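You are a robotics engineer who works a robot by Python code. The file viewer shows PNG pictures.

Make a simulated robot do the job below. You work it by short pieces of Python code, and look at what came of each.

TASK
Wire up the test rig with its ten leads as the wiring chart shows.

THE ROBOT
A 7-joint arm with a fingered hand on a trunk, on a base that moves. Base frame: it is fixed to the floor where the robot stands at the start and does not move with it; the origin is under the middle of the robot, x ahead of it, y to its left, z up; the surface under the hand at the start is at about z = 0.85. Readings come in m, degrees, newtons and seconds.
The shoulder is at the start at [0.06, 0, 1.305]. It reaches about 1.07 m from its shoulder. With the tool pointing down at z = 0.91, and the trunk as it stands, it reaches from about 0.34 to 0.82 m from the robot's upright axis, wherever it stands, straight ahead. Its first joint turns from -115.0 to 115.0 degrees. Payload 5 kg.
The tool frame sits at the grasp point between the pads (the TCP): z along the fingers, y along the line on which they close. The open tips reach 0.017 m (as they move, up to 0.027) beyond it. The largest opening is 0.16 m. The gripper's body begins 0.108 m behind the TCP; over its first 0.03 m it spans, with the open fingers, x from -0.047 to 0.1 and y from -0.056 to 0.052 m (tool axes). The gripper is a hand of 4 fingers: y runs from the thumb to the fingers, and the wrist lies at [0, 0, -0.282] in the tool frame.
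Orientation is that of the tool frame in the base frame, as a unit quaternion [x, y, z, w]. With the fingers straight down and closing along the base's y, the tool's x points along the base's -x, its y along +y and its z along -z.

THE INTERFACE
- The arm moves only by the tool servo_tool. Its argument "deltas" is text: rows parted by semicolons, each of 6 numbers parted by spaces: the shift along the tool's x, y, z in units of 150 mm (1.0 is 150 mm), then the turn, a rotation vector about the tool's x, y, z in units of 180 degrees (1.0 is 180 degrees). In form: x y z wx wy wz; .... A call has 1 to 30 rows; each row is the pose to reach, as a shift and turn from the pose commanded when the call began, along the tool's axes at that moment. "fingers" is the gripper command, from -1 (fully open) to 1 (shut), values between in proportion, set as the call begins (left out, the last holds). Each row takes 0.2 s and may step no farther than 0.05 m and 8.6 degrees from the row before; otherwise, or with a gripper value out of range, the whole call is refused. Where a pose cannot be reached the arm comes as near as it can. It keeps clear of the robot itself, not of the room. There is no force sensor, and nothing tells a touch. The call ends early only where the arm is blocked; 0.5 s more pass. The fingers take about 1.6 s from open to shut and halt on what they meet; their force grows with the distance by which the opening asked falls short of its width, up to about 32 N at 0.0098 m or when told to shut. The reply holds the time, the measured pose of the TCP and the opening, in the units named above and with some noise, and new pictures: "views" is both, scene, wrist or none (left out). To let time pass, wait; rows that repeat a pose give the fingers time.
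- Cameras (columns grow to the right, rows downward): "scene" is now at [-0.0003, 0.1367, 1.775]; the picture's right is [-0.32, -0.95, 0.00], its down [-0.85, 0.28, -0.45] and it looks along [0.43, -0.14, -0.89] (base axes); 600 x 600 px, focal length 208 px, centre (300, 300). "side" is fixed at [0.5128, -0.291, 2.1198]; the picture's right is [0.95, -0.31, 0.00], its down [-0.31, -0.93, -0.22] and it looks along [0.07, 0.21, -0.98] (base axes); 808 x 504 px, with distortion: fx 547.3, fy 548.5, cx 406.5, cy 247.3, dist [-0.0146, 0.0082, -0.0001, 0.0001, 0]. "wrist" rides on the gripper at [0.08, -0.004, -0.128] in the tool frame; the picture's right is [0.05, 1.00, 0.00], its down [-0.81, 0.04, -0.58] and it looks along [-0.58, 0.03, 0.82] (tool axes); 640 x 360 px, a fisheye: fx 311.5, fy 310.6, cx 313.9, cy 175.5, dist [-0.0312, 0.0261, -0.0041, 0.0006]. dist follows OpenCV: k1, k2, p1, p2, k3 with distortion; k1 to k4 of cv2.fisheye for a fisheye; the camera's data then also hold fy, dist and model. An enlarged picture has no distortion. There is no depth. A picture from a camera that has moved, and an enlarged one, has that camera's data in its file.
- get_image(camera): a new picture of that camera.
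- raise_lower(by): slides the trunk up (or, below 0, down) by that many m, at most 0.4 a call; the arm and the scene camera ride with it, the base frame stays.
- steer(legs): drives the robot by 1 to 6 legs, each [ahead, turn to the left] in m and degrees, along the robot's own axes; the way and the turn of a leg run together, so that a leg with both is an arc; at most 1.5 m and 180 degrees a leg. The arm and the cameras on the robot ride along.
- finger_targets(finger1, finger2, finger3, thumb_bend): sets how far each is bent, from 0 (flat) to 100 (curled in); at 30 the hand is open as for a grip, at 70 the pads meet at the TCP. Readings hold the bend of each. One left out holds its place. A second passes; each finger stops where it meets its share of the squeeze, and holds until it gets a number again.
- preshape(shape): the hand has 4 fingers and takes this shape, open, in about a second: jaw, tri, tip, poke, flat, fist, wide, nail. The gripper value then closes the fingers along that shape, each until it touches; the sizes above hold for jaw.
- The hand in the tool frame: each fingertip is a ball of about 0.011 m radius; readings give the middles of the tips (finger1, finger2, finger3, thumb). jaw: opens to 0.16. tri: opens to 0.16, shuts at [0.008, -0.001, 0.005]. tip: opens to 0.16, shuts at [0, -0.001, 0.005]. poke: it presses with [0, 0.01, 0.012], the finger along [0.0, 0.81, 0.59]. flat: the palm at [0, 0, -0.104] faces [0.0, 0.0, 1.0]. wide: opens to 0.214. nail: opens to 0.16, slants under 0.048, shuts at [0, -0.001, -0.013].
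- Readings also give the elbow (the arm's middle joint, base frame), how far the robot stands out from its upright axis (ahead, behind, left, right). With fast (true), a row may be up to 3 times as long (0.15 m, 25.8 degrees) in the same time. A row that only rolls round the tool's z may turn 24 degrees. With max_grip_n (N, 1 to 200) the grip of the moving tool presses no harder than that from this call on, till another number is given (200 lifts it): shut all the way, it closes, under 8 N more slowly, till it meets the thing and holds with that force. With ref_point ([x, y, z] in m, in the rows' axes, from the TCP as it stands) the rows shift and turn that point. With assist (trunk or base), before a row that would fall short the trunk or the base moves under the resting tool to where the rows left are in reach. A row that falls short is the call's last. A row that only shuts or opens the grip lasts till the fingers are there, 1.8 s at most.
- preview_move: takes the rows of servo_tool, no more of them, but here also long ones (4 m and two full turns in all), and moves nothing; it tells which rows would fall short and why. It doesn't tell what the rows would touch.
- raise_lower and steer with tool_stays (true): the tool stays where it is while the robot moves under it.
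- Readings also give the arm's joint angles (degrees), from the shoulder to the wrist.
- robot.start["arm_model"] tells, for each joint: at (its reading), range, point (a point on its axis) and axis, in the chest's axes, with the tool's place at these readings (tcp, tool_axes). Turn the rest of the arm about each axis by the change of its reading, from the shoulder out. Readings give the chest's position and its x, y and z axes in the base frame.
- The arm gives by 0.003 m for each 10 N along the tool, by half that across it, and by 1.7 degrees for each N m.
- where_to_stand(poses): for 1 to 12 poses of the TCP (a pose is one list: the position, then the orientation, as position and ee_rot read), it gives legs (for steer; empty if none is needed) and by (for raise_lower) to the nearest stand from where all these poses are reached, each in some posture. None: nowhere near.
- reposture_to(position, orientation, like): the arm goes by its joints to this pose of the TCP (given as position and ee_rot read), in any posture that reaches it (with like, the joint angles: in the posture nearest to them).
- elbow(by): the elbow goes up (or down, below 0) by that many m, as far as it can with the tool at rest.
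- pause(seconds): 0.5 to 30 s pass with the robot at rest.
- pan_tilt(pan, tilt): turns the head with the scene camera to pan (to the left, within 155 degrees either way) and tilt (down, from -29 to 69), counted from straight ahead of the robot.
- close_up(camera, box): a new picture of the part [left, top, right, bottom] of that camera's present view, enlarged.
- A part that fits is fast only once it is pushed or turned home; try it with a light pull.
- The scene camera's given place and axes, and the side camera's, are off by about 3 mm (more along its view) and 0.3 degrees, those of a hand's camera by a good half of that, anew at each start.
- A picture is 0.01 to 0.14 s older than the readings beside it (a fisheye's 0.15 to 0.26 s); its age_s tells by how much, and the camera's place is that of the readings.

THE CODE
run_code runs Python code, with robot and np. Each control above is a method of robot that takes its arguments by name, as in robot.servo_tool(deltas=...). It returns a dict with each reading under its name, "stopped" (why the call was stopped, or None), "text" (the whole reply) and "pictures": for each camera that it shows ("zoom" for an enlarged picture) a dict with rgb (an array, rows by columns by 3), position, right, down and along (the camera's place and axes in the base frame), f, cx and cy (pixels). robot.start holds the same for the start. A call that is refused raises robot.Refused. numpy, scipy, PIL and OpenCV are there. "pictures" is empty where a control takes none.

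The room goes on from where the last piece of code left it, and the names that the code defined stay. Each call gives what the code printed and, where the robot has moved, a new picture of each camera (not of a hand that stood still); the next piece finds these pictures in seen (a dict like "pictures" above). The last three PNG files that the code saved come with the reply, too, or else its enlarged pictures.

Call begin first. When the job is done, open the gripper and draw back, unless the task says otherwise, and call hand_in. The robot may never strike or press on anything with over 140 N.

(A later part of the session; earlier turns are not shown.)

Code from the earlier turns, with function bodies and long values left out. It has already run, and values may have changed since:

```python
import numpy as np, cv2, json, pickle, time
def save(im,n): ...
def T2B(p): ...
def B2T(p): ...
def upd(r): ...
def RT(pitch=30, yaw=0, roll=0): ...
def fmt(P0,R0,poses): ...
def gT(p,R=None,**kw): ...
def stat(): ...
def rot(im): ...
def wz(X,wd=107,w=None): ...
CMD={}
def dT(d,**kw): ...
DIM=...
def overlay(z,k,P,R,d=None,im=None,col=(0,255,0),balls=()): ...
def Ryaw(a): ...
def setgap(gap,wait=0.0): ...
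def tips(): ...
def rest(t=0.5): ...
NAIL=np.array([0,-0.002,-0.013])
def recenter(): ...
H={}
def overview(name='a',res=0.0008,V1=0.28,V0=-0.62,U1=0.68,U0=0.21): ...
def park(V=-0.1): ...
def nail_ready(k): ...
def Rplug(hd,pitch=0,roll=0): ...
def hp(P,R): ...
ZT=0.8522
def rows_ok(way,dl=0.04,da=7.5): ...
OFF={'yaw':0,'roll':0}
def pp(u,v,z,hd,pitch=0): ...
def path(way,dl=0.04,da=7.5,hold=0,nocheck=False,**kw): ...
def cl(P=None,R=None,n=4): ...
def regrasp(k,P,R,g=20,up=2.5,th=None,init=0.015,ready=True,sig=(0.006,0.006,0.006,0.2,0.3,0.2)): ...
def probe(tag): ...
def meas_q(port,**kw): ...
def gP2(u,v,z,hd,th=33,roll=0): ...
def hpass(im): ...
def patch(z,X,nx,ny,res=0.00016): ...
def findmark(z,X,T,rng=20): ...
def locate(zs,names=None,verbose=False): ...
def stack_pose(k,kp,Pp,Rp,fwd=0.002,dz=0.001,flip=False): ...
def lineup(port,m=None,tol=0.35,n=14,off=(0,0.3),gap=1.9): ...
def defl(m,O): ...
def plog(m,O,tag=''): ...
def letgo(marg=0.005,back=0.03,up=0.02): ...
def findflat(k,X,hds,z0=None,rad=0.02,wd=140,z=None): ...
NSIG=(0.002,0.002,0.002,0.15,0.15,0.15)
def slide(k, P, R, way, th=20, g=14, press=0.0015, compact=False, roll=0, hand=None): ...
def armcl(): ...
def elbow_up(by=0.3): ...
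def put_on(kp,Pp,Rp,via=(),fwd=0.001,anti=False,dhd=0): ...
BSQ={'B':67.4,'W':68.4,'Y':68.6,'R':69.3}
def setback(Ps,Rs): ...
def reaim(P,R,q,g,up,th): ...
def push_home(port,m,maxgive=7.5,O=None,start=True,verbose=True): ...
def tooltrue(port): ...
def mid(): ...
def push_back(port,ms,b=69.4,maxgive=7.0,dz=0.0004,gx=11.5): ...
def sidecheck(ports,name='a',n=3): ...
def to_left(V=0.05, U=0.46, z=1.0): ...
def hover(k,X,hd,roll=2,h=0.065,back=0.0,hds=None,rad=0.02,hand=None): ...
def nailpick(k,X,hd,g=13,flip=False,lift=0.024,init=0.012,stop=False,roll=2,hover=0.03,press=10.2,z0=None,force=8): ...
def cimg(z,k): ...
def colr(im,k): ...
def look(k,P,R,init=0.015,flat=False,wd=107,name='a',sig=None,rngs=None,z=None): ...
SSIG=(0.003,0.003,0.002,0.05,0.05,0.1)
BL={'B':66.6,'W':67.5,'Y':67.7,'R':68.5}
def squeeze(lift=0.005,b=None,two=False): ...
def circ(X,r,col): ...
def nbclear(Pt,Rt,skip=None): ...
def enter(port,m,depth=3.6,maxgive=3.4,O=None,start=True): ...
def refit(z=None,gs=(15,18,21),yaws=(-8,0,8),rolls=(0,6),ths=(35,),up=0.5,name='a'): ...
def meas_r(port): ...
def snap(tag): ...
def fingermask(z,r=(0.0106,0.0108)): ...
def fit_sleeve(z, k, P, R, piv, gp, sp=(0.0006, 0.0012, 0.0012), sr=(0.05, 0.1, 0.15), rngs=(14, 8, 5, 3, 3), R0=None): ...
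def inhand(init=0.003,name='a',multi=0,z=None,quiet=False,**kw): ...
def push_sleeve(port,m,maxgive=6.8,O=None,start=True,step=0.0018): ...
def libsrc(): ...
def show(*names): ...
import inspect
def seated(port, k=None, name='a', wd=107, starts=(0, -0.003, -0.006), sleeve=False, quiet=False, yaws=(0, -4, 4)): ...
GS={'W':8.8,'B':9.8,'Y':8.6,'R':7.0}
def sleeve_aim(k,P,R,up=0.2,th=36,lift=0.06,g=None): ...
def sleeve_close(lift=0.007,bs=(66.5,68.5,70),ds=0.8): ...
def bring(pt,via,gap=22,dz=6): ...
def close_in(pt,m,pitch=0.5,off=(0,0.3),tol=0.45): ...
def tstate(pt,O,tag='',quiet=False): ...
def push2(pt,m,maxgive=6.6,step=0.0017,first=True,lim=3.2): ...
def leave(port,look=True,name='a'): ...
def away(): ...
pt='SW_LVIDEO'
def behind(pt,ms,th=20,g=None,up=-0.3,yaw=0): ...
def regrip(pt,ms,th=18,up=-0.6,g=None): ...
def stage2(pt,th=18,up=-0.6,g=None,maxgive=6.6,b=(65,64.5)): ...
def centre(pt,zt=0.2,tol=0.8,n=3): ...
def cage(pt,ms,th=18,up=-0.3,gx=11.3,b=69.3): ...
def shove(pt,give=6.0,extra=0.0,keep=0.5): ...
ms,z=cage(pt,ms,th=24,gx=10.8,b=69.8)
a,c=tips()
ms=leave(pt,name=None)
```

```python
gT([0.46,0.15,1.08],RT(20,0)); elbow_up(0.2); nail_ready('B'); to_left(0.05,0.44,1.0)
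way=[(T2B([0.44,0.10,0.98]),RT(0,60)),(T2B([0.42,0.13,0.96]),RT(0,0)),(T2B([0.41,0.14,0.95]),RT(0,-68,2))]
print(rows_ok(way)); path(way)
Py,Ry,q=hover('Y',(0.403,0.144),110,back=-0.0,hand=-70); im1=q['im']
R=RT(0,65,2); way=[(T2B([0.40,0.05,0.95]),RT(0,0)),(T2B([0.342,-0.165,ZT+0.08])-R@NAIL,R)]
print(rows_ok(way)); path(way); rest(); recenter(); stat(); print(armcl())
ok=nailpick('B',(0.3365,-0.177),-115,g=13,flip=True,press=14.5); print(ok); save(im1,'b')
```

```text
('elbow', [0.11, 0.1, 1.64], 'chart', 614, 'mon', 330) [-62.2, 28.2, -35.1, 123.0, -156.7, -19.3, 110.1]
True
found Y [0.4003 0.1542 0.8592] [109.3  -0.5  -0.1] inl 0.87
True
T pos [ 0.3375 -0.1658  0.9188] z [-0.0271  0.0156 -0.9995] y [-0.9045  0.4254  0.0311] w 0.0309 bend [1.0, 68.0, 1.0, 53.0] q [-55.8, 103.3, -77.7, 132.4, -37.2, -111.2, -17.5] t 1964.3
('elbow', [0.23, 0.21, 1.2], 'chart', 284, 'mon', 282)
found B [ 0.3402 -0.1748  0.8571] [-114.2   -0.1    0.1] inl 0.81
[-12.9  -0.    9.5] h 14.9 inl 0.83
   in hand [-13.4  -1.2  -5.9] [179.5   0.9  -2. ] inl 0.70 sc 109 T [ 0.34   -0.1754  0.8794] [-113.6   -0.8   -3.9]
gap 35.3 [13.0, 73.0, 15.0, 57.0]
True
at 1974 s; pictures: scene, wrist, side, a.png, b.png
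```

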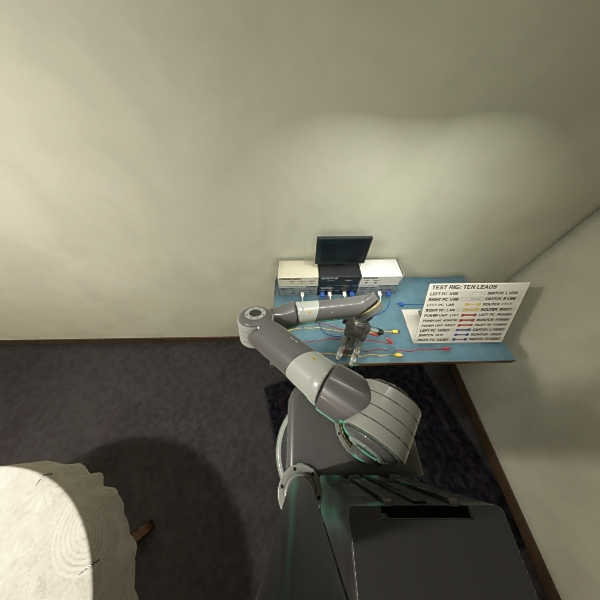

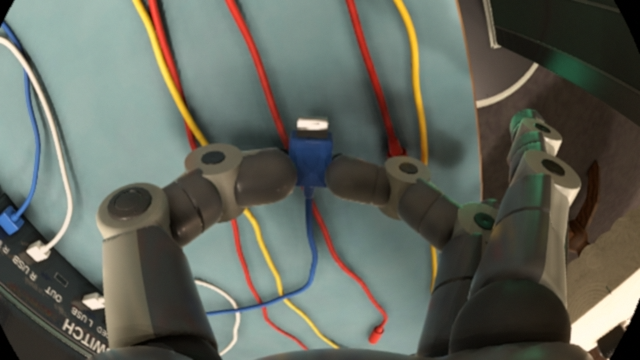

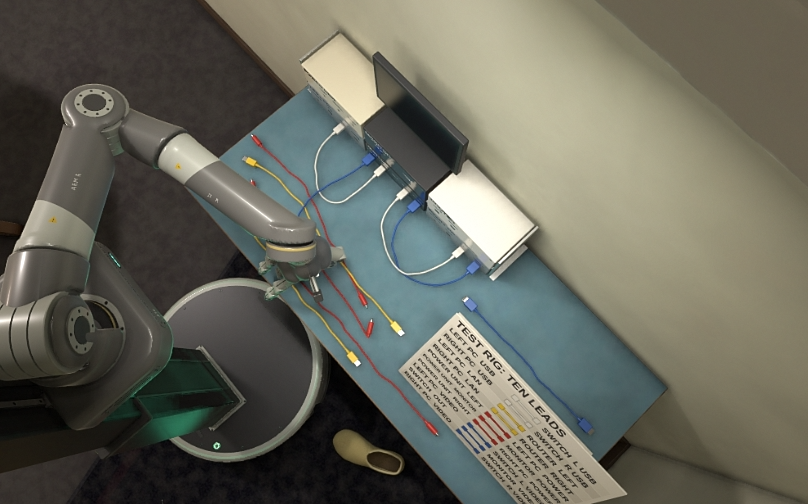

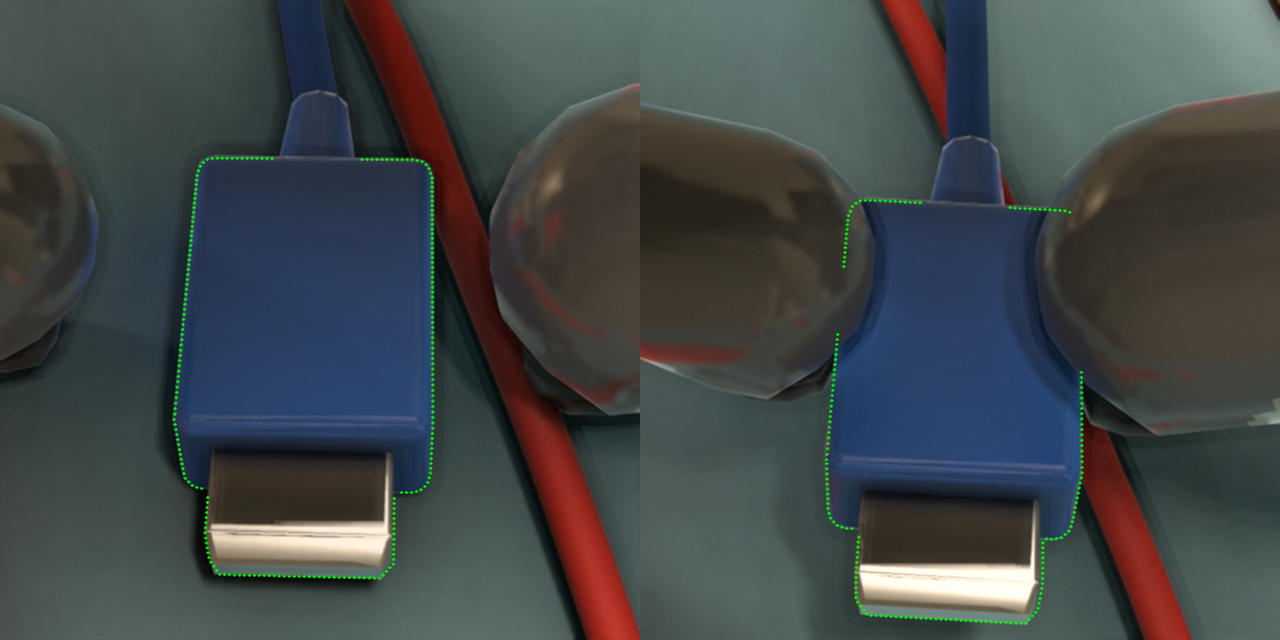

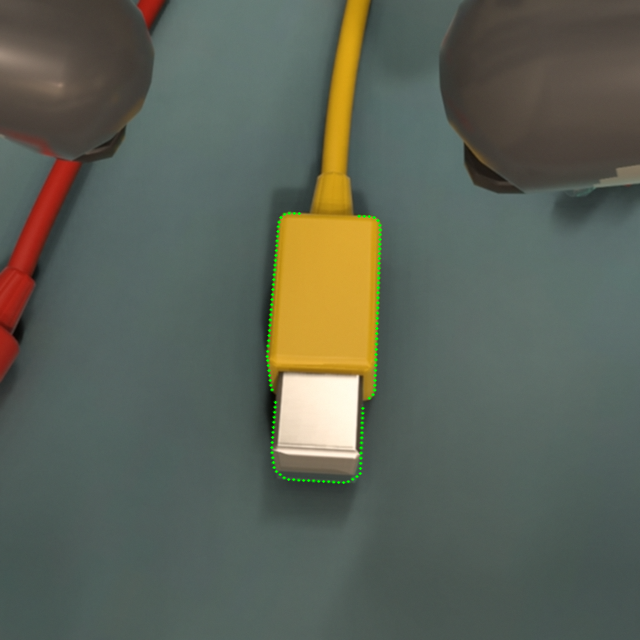

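```python
way=[pp(0.315,-0.09,0.895,-155),pp(0.315,0.06,0.897,-205)]
ok=rows_ok(way,dl=0.025,da=6); print(ok)
if ok:
    path(way,dl=0.025,da=6); rest(); q=inhand(init=0.005,sig=NSIG); stat()
    if q['inl']>0.5: P,R=put_on('Y',Py,Ry,via=[pp(0.375,0.14,0.893,-238)],fwd=0.001)
```

```text
True
   in hand [-12.5  -1.2  -5. ] [179.8   4.1  -1.8] inl 0.75 sc 116 T [0.3169 0.0605 0.8975] [154.9  -3.1   0.2]
T pos [0.3276 0.0575 0.8962] z [ 0.0021 -0.0384 -0.9993] y [ 0.4266  0.9038 -0.0338] w 0.1201 bend [13.0, 73.0, 14.0, 57.0] q [-81.3, 75.4, -60.2, 131.1, -65.1, -66.2, 85.1] t 1978.7
   in hand [-13.3  -1.4  -5.9] [179.9   4.9  -1.4] inl 0.72 sc 117 T [0.4025 0.1566 0.8726] [109.5  -0.2   0.2]
   in hand [-13.3  -1.7  -5.9] [-178.9    4.9   -0.2] inl 0.67 sc 113 T [0.3983 0.1564 0.8726] [108.3  -0.1   1.3]
plug B T [0.4005 0.1586 0.8702] ypr [88.4 -2.5  9.3] inl 0.38 n 96
moved [ 1.6 -1.6 -1.3] -20.9
at 1989 s; pictures: scene, wrist, side, a.png
```

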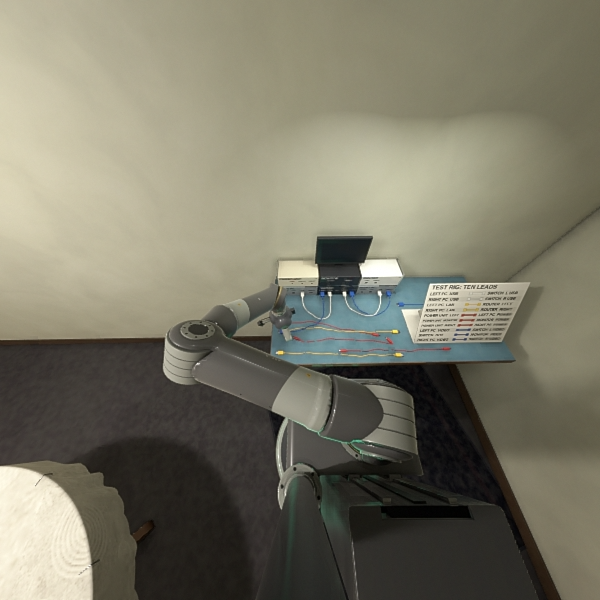

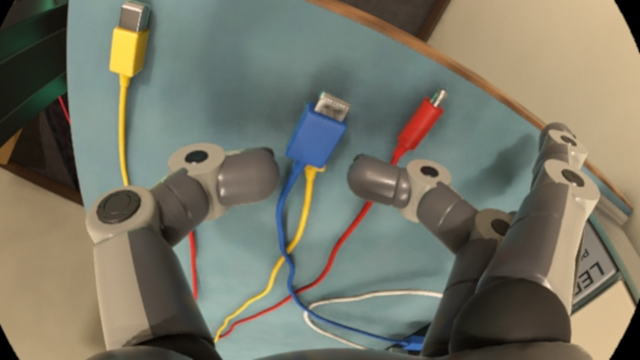

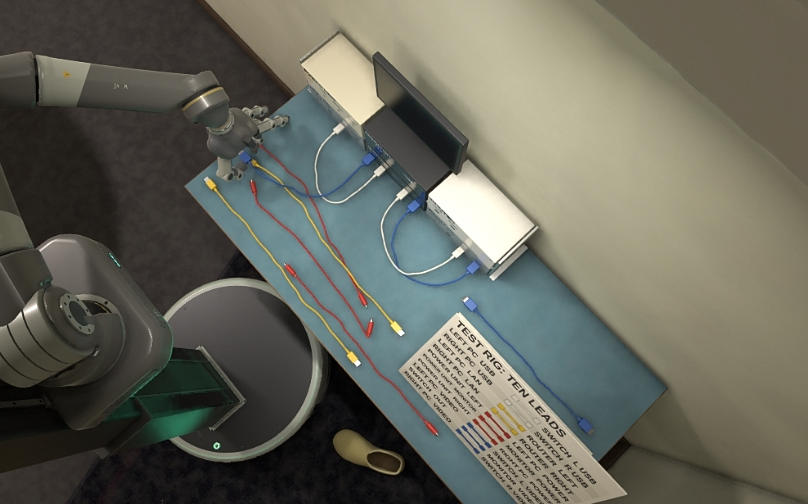

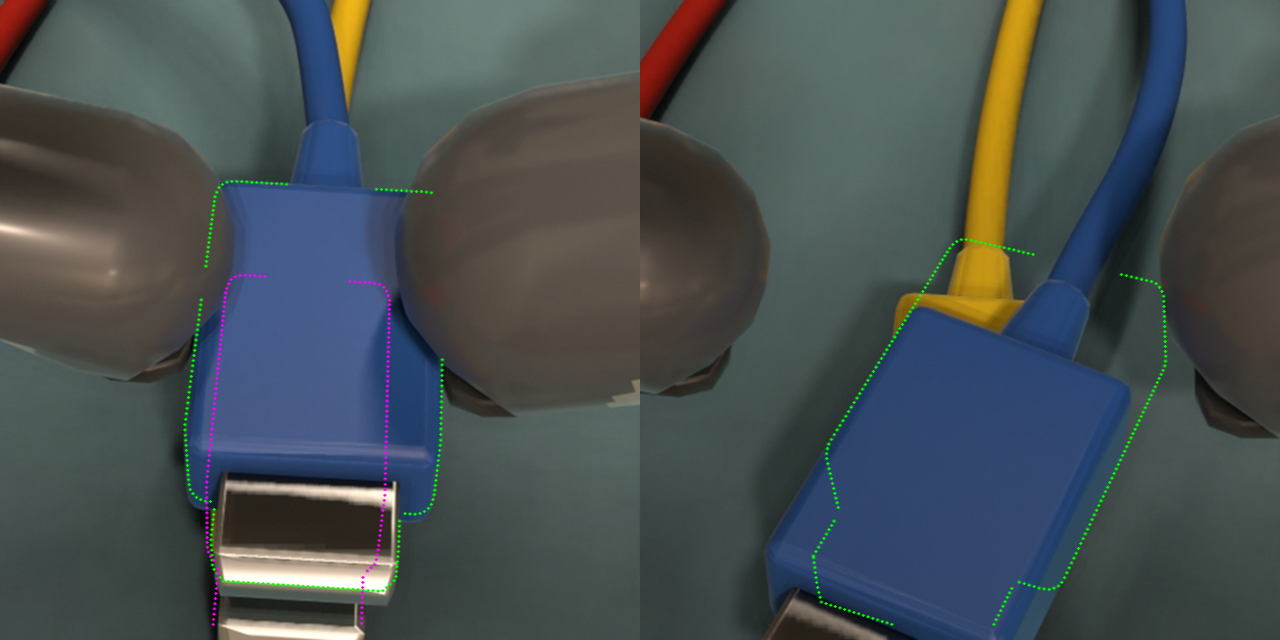

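```python
R0=Ryaw(88); P0=P+R0[:,0]*0.013
P,R,q=look('B',P0,R0,init=0.012,name='b',wd=125)
dT([0,0,0.07],dl=0.02)
way=[(T2B([0.405,0.14,0.965]),RT(0,0)),(T2B([0.40,0.135,0.965]),RT(10,60)),(T2B([0.40,0.135,0.95]),RT(18,88))]
print(rows_ok(way)); path(way); rest(); recenter(); P,R,q=look('B',P,R,init=0.006)
```

```text
plug B T [0.4005 0.17   0.8716] ypr [87.7 -0.2 -0.1] inl 0.92 n 238
True
plug B T [0.4004 0.1722 0.8717] ypr [87.7 -0.7 -0.4] inl 0.92 n 283
at 1996 s; pictures: scene, wrist, side, b.png, a.png
```

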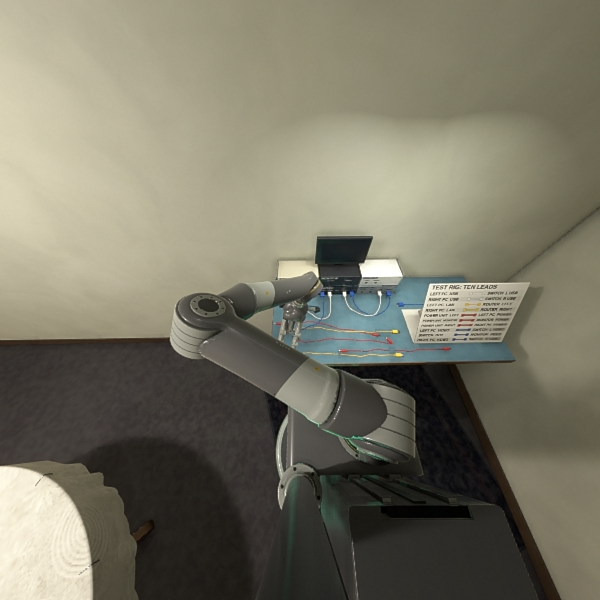

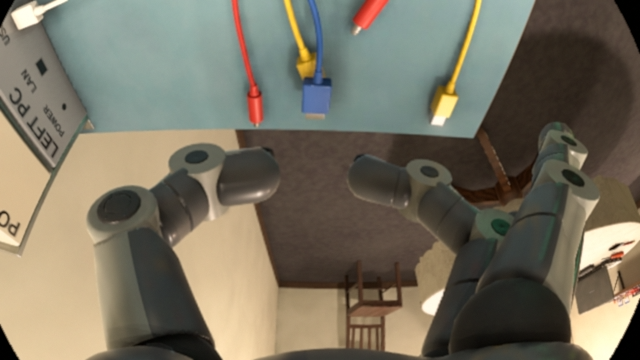

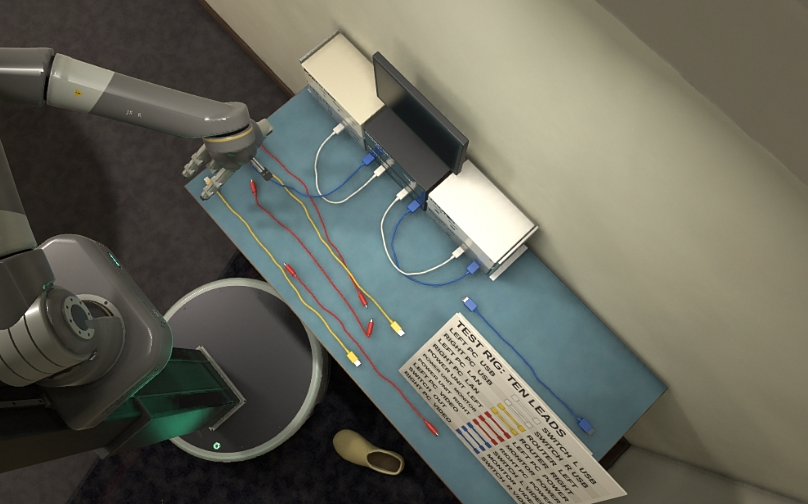

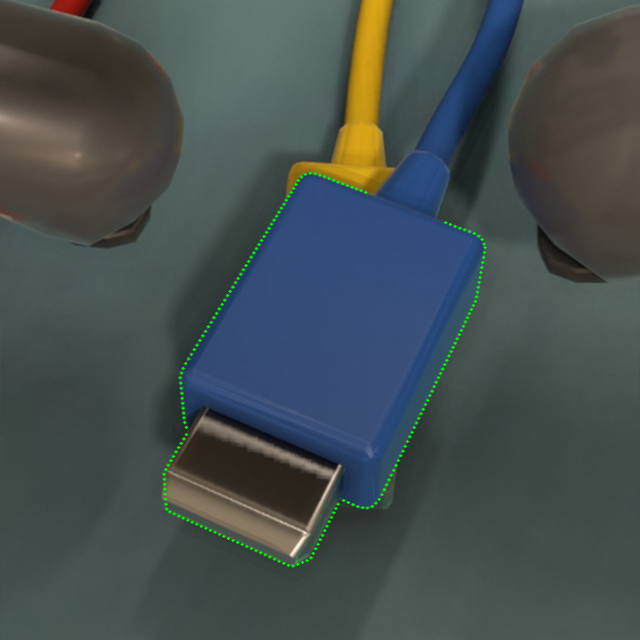

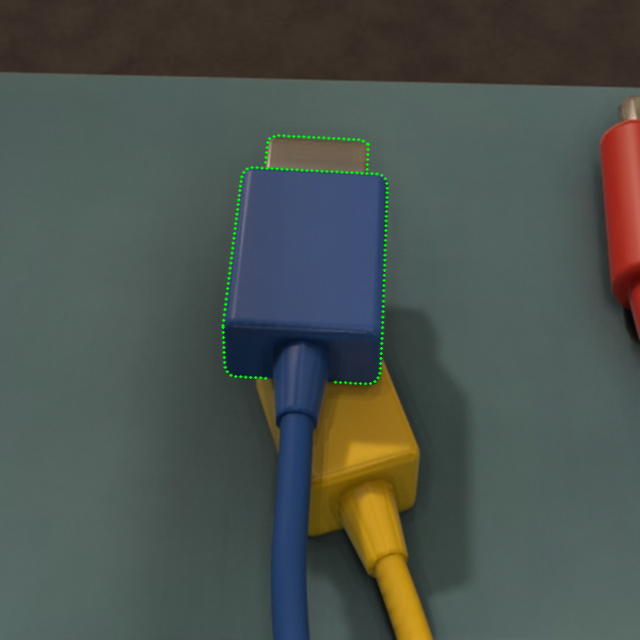

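```python
print(BSQ,BL); OFF['yaw']=OFF['roll']=0; H['sleeve']=0
regrasp('B',P,R,g=18,up=1.5,th=30,init=0.006,sig=SSIG); print(armcl())
```

```text
{'B': 67.4, 'W': 68.4, 'Y': 68.6, 'R': 69.3} {'B': 66.6, 'W': 67.5, 'Y': 67.7, 'R': 68.5}
hand [0.0, 62.0, 100.0, 62.0] (array([0.0003, 0.027 , 0.0063]), array([-0.0003, -0.0287,  0.0043]))
plug B T [0.4008 0.1698 0.8708] ypr [87.6 -0.5 -0.3] inl 0.77 n 214
plug B T [0.3996 0.172  0.8709] ypr [87.9 -0.3 -0.5] inl 0.86 n 227
plug B T [0.3994 0.1727 0.8714] ypr [88.2 -0.3 -0.4] inl 0.89 n 226
(array([-17.5995,   0.0583,   1.6388]), array([-0.3, 30.1, -0. ])) [(6.5, 'f2', 'table'), (7.8, 'th', 'table'), (9.1, 'f1', 'table')]
('elbow', [0.2, 0.24, 1.38], 'chart', 428, 'mon', 235)
at 2008 s; pictures: scene, wrist, side, a.png
```

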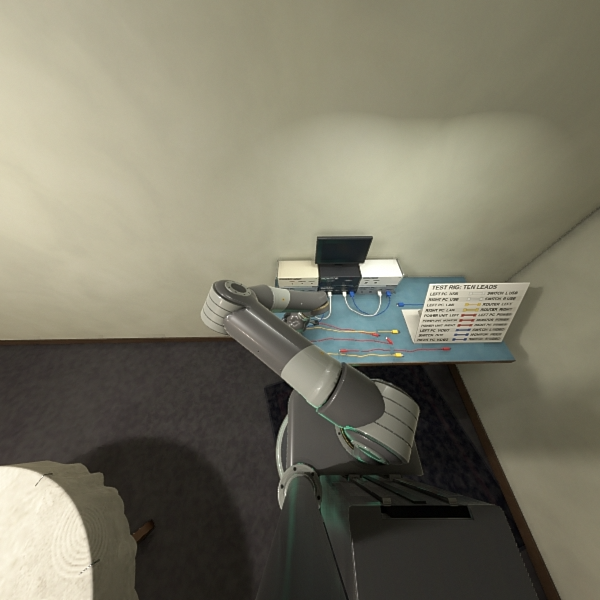

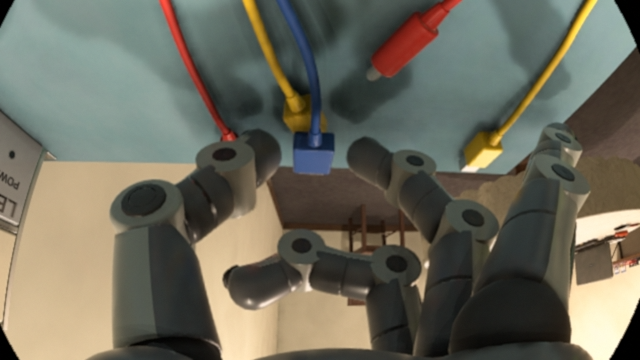

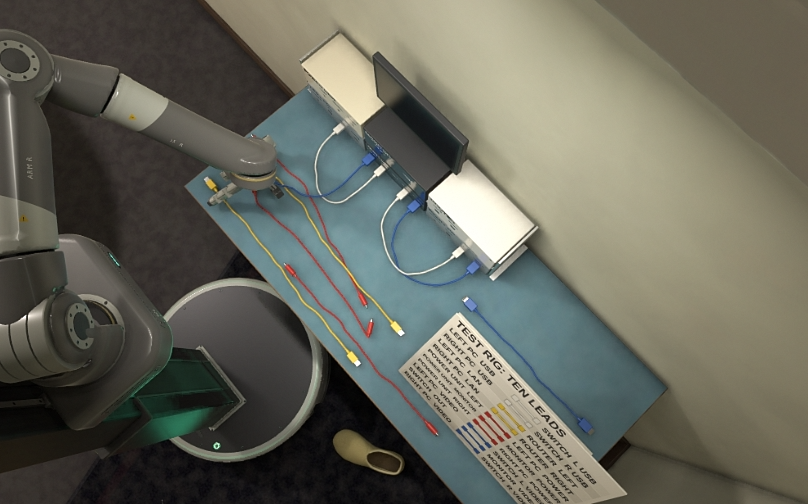

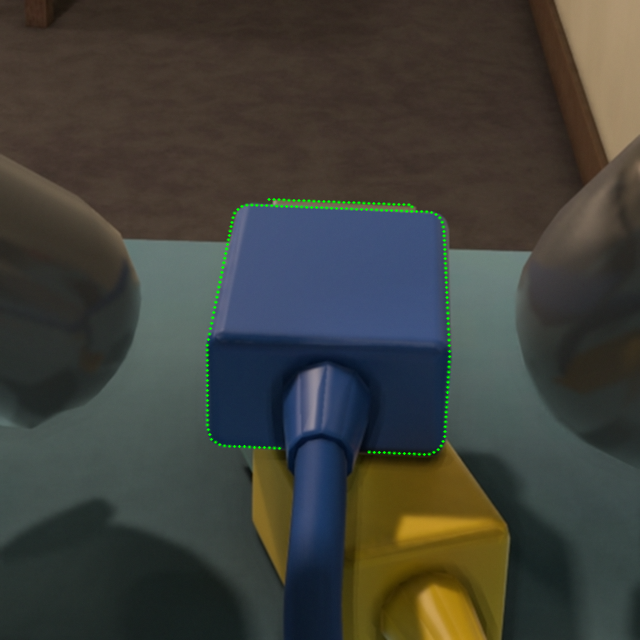

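```python
squeeze(lift=0.007,b=66.9); print(tips())
```

```text
squeeze 39.2 [ 39.2  -0.2  19.    7.   -0.2 -20.1   4.3] pressed in 2.6 [0.0, 66.0, 100.0, 67.0]
   in hand [-18.   -0.7   2.7] [ 0.4 30.8 -0.1] inl 0.90 sc 206 T [0.4    0.1721 0.8768] [87.6  0.4 -0.2]
(array([-0.0002,  0.019 ,  0.007 ]), array([-0.0002, -0.0201,  0.0043]))
at 2014 s; pictures: scene, wrist, side, a.png
```

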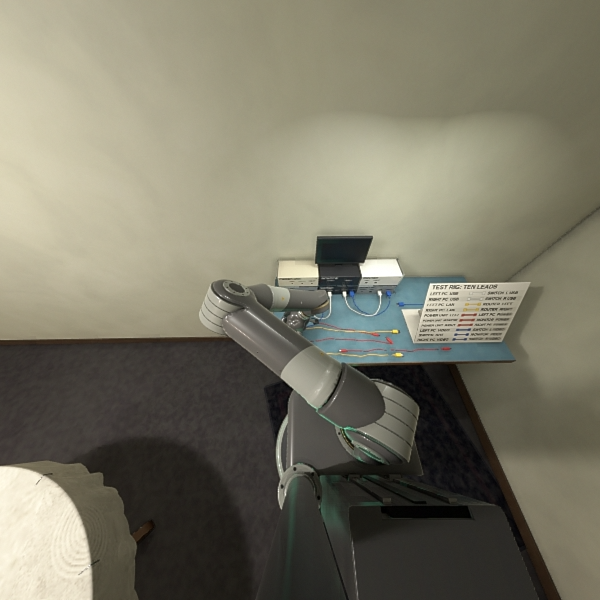

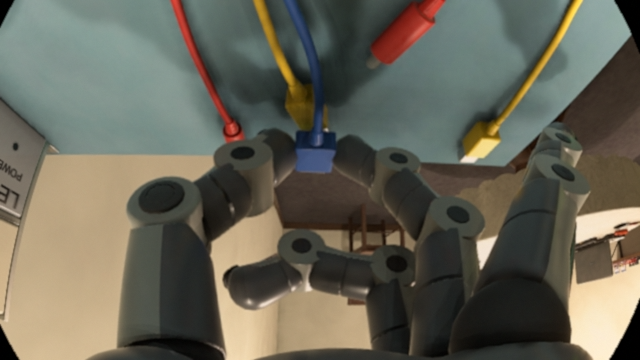

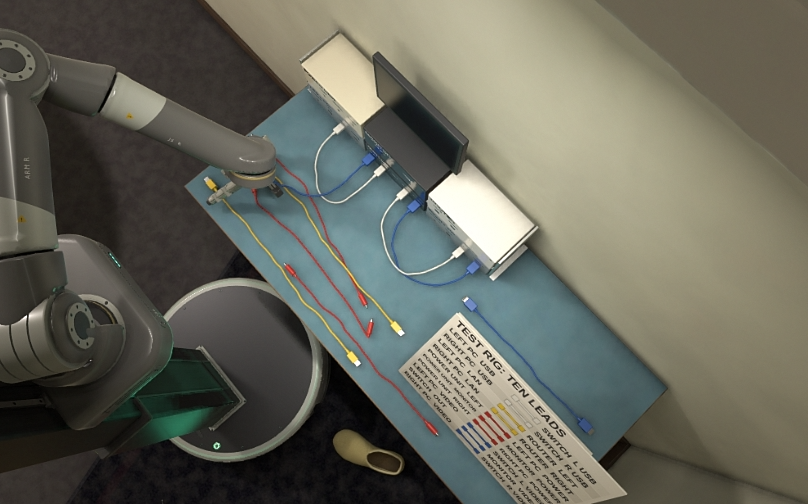

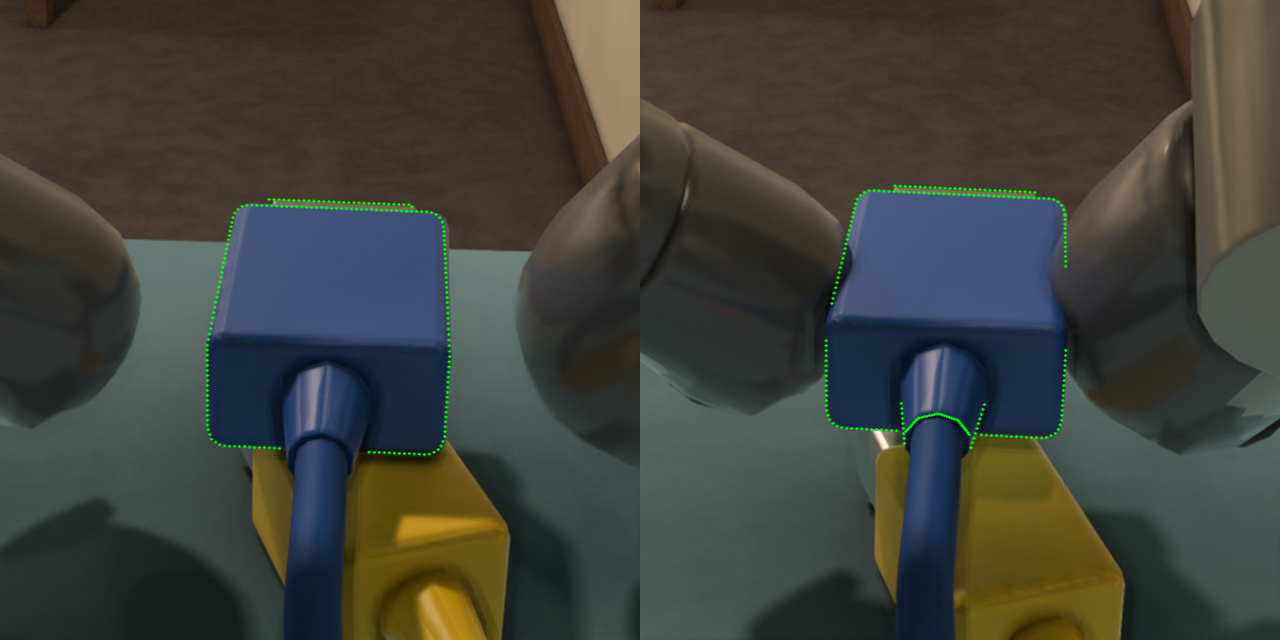

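```python
pt='LPC_VIDEO'
m=bring(pt,[pp(0.405,0.165,0.90,84),pp(0.47,0.10,0.912,35),pp(0.55,0.02,0.905,4)]); im1=m['im']
m=close_in(pt,m); print(m['tip'].round(1),m['rel'].round(1),cl(n=3)); save(np.hstack([im1,m['im']]),'a')
```

```text
('elbow', [0.24, 0.2, 1.41], 'chart', 427, 'mon', 195)
LPC_VIDEO tip [-20.1   1.9   6.6] sh [-29.1   1.9   6.6] ypr [-0.4  0.1 -0.4] | hand [-17.8  -0.7   2.6] [ 0.9 30.8  0.2] inl 0.93 n 21 e 3.6
LPC_VIDEO tip [-8.1 -0.5  0.8] sh [-17.1  -0.5   0.8] ypr [ 0.1  0.1 -0. ] | hand [-17.6  -0.7   2.5] [ 0.9 30.9  0.3] inl 0.95 n 21 e 4.2
lineup 3 [[-5.2, 0.1, -0.4], [-3.0, 0.4, 0.6], [-1.7, -0.3, 0.1]] [0.  0.7 0. ]
[(np.float64(4.9), 'f2', 'LPC_USB'), (np.float64(13.3), 'th', 'SW_LVIDEO'), (np.float64(47.2), 'f3', 'LPC_USB')]
[-1.7 -0.3  0.4] [-17.5  -0.6   2.4   0.9  31.    0.2] [(12.8, 'f3', 'rig'), (14.2, 'f2', 'table'), (15.4, 'th', 'table')]
at 2023 s; pictures: scene, wrist, side, a.png
```

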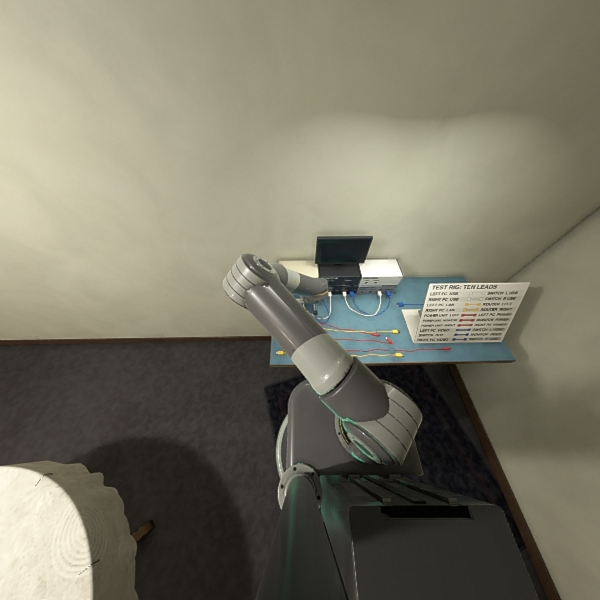

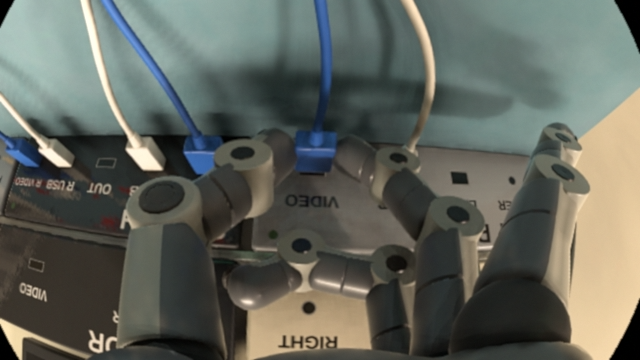

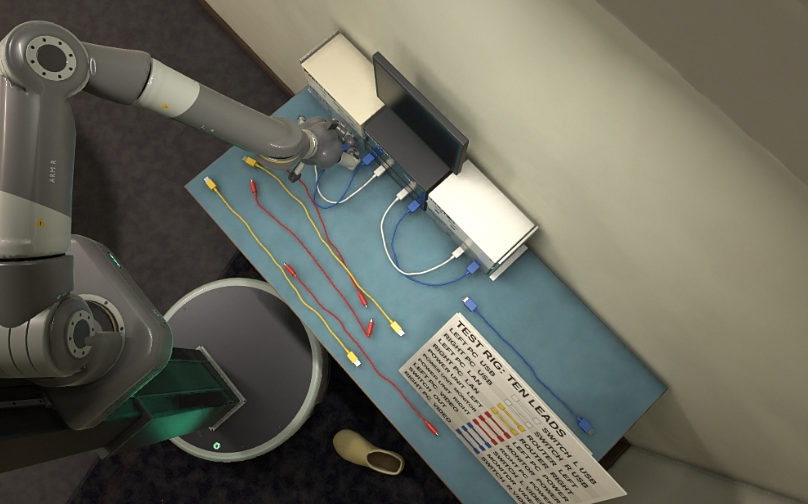

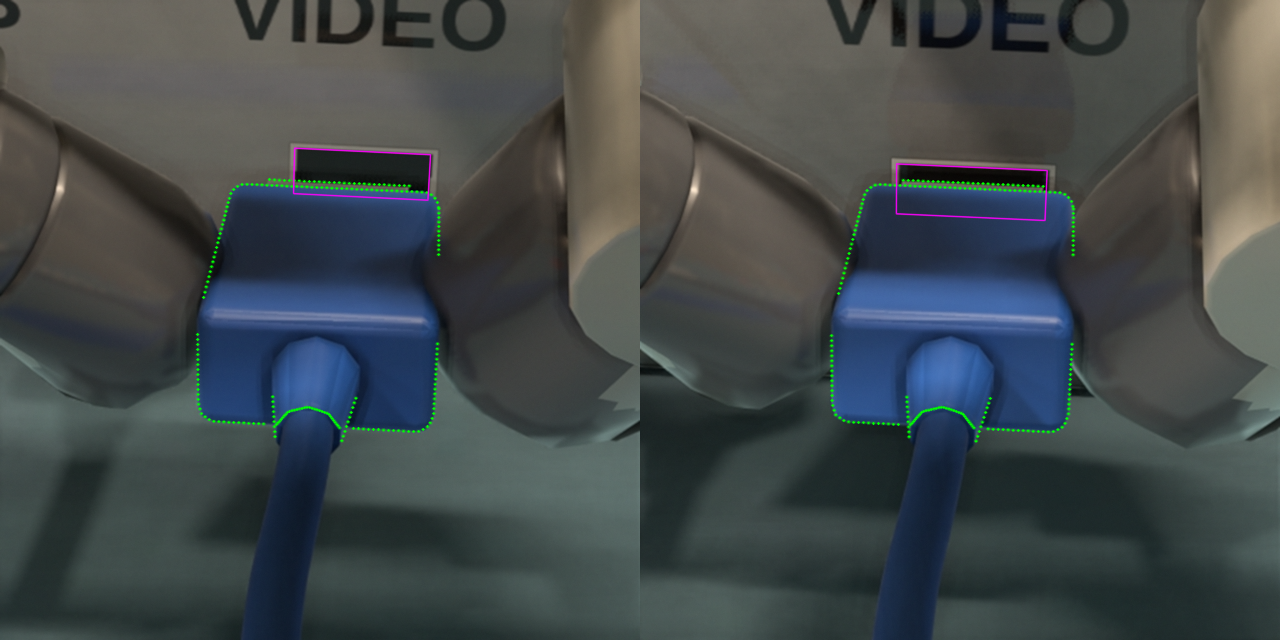

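```python
def stage1(pt,m,give=2.6,n=5):
    O=m['O']; ims=[m['im']]; dT([(2.2-m['tip'][0])/1000,0,0],dl=0.01,hold=1,nocheck=True)
    for i in range(n):
        rest(); m=meas_q(pt,multi=0,init=0); d=defl(m,O); a,c=tips()
        print('  tip',m['tip'].round(1),'ypr',m['ypr'].round(1),'give',d.round(1),'hand',m['rel'][:3].round(1),'tips',(a*1000)[1:].round(1),(c*1000)[1:].round(1),'inl %.2f'%m['q']['inl'])
        if d[0]<-give or i==n-1: break
        dT([0.0015,0,0],hold=1,nocheck=True)
    m['O']=O; m['d']=d; save(np.hstack([x[80:480,120:520] for x in ims+[m['im']]]),'a'); return m
m=stage1(pt,m); sidecheck([pt],'b')
```

```text
tip [ 0.4 -0.   0.5] ypr [ 0.2  0.6 -0. ] give [-1.3 -0.   0. ] hand [-17.1  -0.7   2.3] tips [19.  7.] [-20.1   4.3] inl 0.95
  tip [ 1.1 -0.3  0.5] ypr [ 1.2 -0.8  0.1] give [-1.8 -0.9 -0.7] hand [-16.8  -0.7   2.2] tips [19.  7.] [-20.1   4.3] inl 0.93
  tip [ 1.8 -0.4  0.8] ypr [0.3 1.2 0. ] give [-2.  -0.4  0.2] hand [-16.2  -0.6   2. ] tips [19.  7.] [-20.1   4.3] inl 0.80
  tip [ 0.5 -0.5  0.5] ypr [-4.2 -5.9  1.4] give [-0.4 -0.  -0.6] hand [-11.3  -1.6   4.1] tips [19.2  5.3] [-21.1   4.3] inl 0.82
  tip [ 0.2 -0.3  0.5] ypr [-2.6 -6.7  9.6] give [ 0.2 -1.  -0.7] hand [-9.  -1.5  4.2] tips [18.4  4.9] [-19.7   3.5] inl 0.82
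at 2029 s; pictures: scene, wrist, side, a.png, b.png
```

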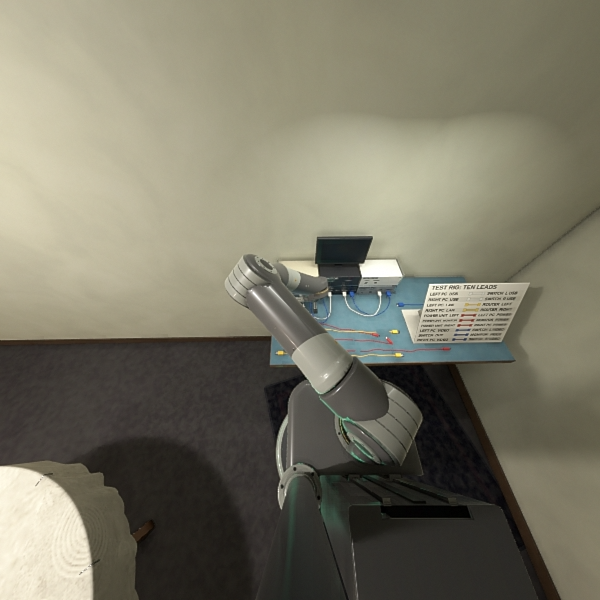

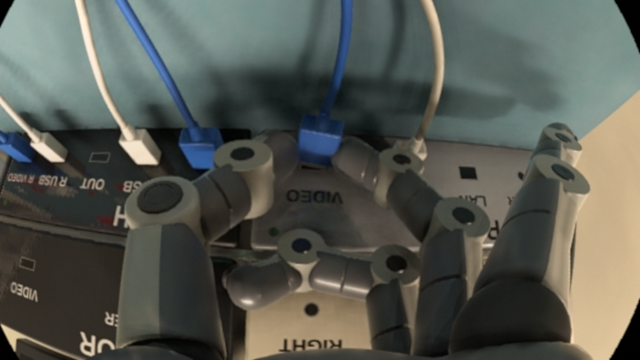

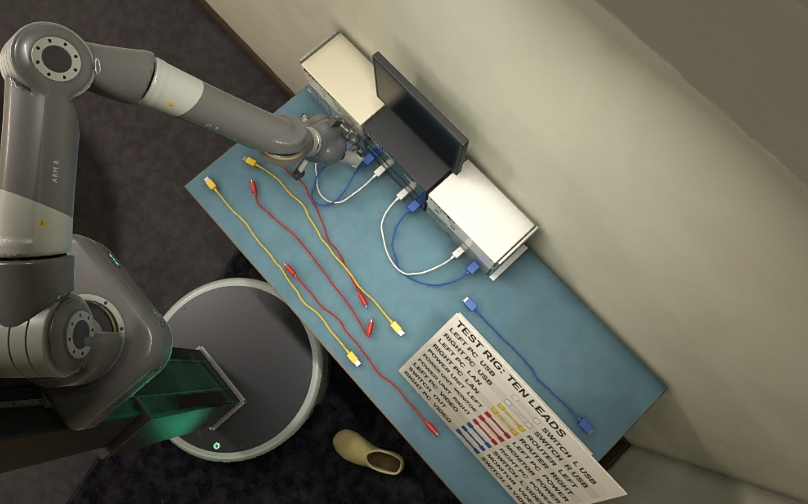

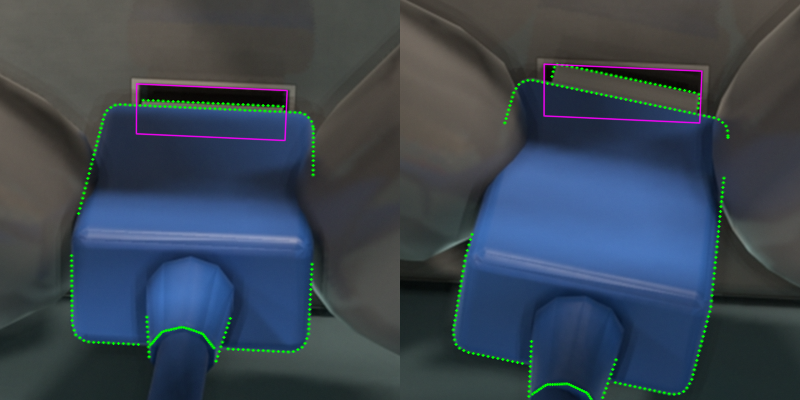

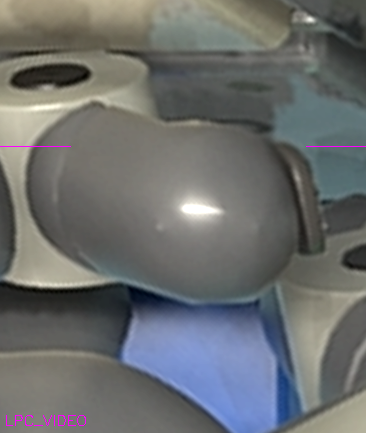

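```python
dT([-0.012,0,0.002],dl=0.004,nocheck=True); rest(); q=inhand(init=0.003,multi=2,name='b'); print(tips())
way=[pp(0.56,0.025,0.888,4,pitch=-6),pp(0.47,0.09,0.888,45,pitch=-3)]
print(rows_ok(way,dl=0.015,da=4)); path(way,dl=0.015,da=4); rest(); q=inhand(init=0.003,multi=2); print(tips())
```

```text
in hand [-9.4 -1.9  4.4] [ 4.6 23.  -8. ] inl 0.78 sc 194 T [0.6098 0.0105 0.8767] [-3.8 -6.6  8.9]
(array([0.    , 0.0184, 0.0049]), array([ 0.0005, -0.0197,  0.0035]))
True
   in hand [-10.4  -1.9   5.4] [ 4.1 18.9 -8.9] inl 0.67 sc 175 T [0.4727 0.0908 0.8879] [46.1 -7.3  1. ]
(array([0.    , 0.0184, 0.0049]), array([ 0.0005, -0.0197,  0.0035]))
at 2035 s; pictures: scene, wrist, side, b.png, a.png
```

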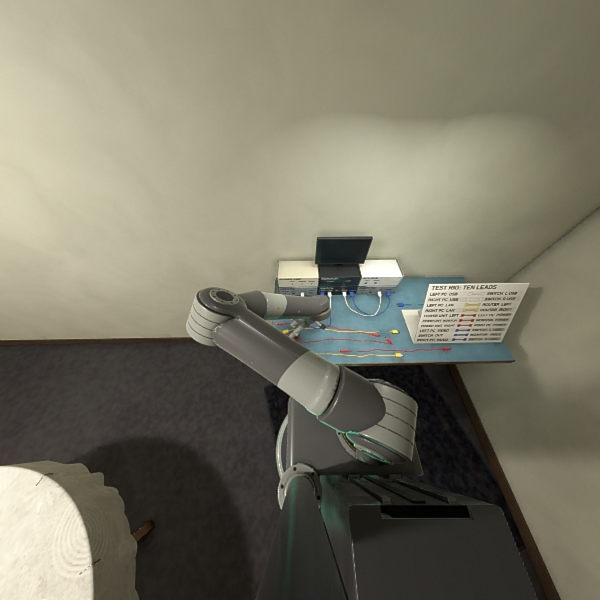

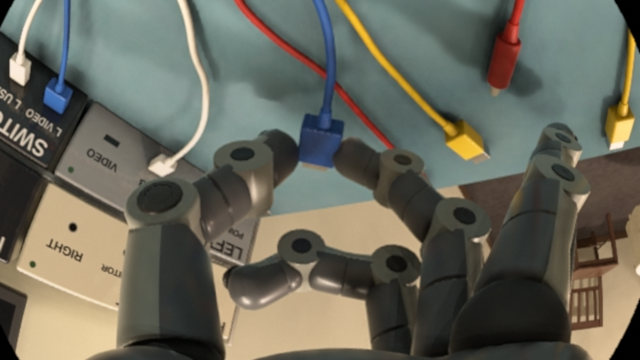

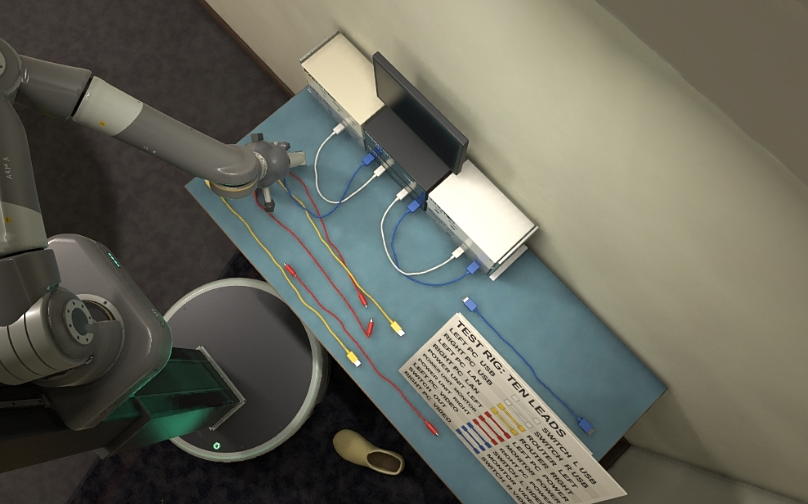

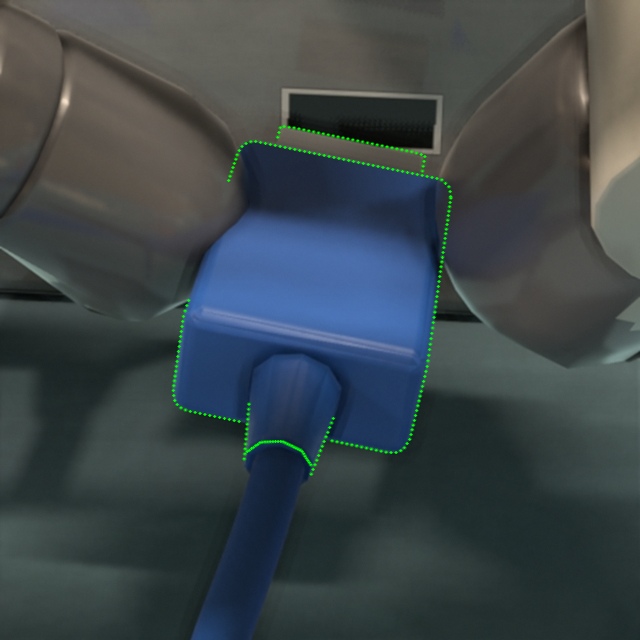

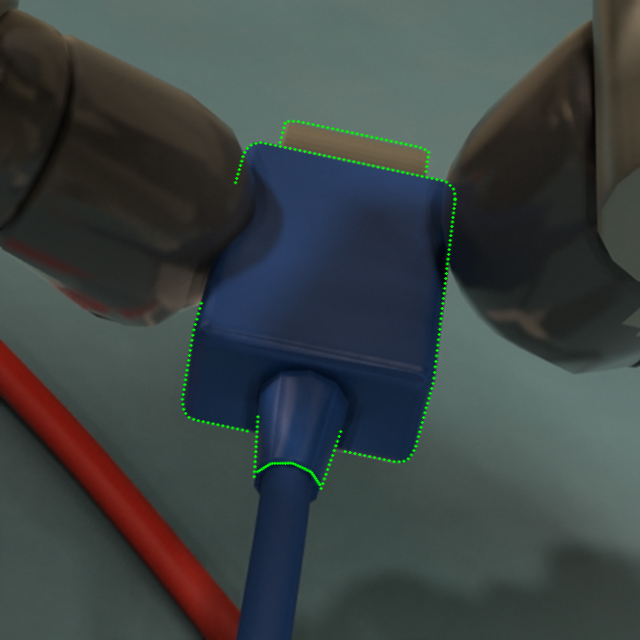

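```python
Py2,Ry2,q=findflat('Y',(0.404,0.143),[110],rad=0.012)
Ps,Rs=stack_pose('B','Y',Py2,Ry2,fwd=-0.002,dz=0.0012)
C=Ps-Rs[:,0]*0.0135; Rs=Rplug(101,0,3.5); Ps=C+Rs[:,0]*0.0135; print(B2T(Ps),B2T(Py))
way=[pp(0.45,0.10,0.885,80),pp(0.42,0.13,0.882,98),hp(Ps+[0,0,0.006]-Rs[:,0]*0.004,Rs)]
print(rows_ok(way,dl=0.012,da=4),cl(*hp(Ps,Rs)))
path(way,dl=0.012,da=4); rest(); recenter(); q=inhand(init=0.003,multi=2)
path([hp(Ps,Rs)],dl=0.004,hold=1); rest(); q=inhand(init=0.003,multi=1)
save(rot(overlay(q['z'],'Y',Py2,Ry2,im=rot(q['im']).copy(),col=(255,0,255))),'a')
```

```text
found Y [0.4005 0.156  0.8588] [108.    0.4  -0.3] inl 0.97
[0.4023 0.1559 0.8717] [0.4003 0.1542 0.8592]
True [(10.5, 'f1', 'table'), (12.0, 'f2', 'table'), (15.8, 'th', 'table'), (62.8, 'f3', 'table')]
   in hand [-10.   -1.9   5.1] [ 4.8 15.8 -9.6] inl 0.72 sc 189 T [0.404  0.1501 0.8801] [100.9  -3.3   4.5]
   in hand [-11.4   9.    3.2] [ 11.7  16.9 -30.8] inl 0.71 sc 184 T [0.4127 0.1583 0.8689] [94.9  5.5 24. ]
at 2042 s; pictures: scene, wrist, side, a.png
```

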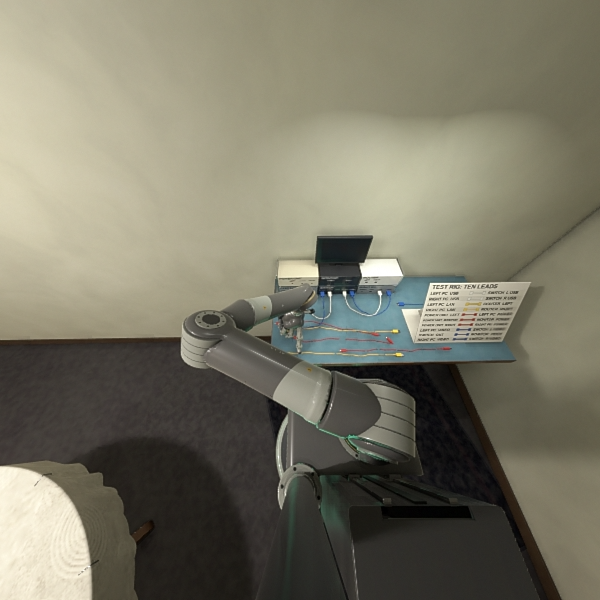

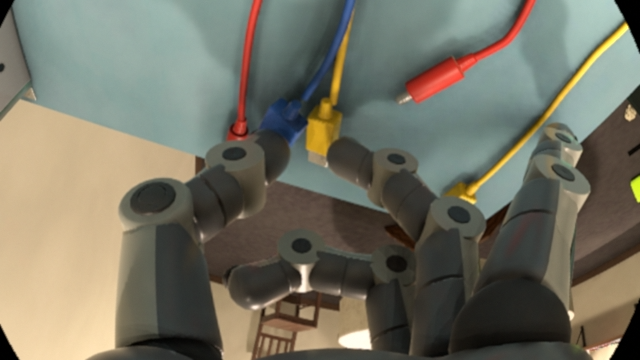

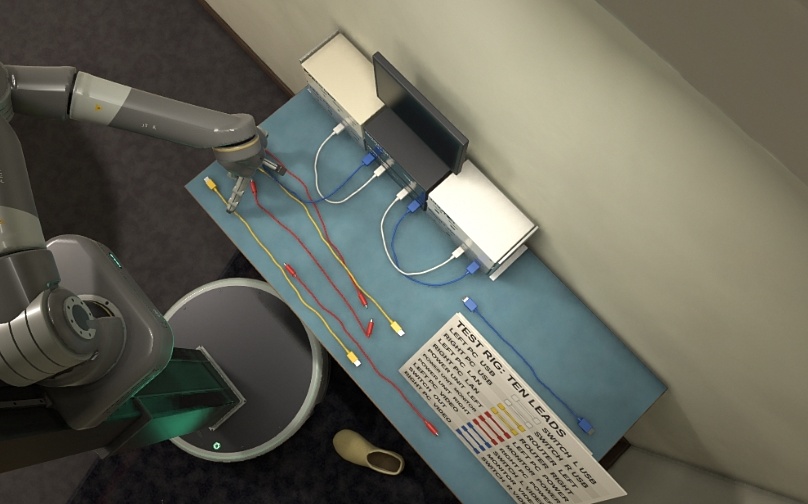

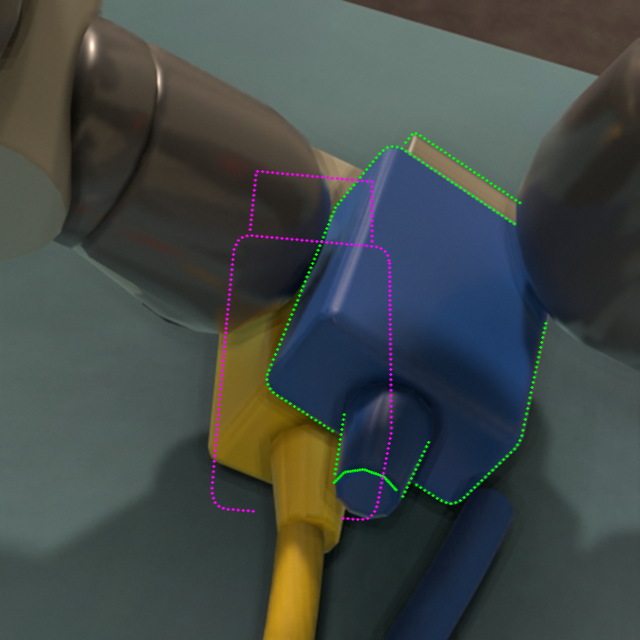

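```python
dT([0,0,0.06],dl=0.015); nail_ready('B'); 
R=RT(0,95,2); path([(T2B([0.415,0.14,ZT+0.075])-R@NAIL,R)]); rest(); recenter()
save(rot(wz(T2B([0.415,0.15,ZT]),200)['rgb']),'a')
```

```text
at 2052 s; pictures: scene, wrist, side, a.png
```

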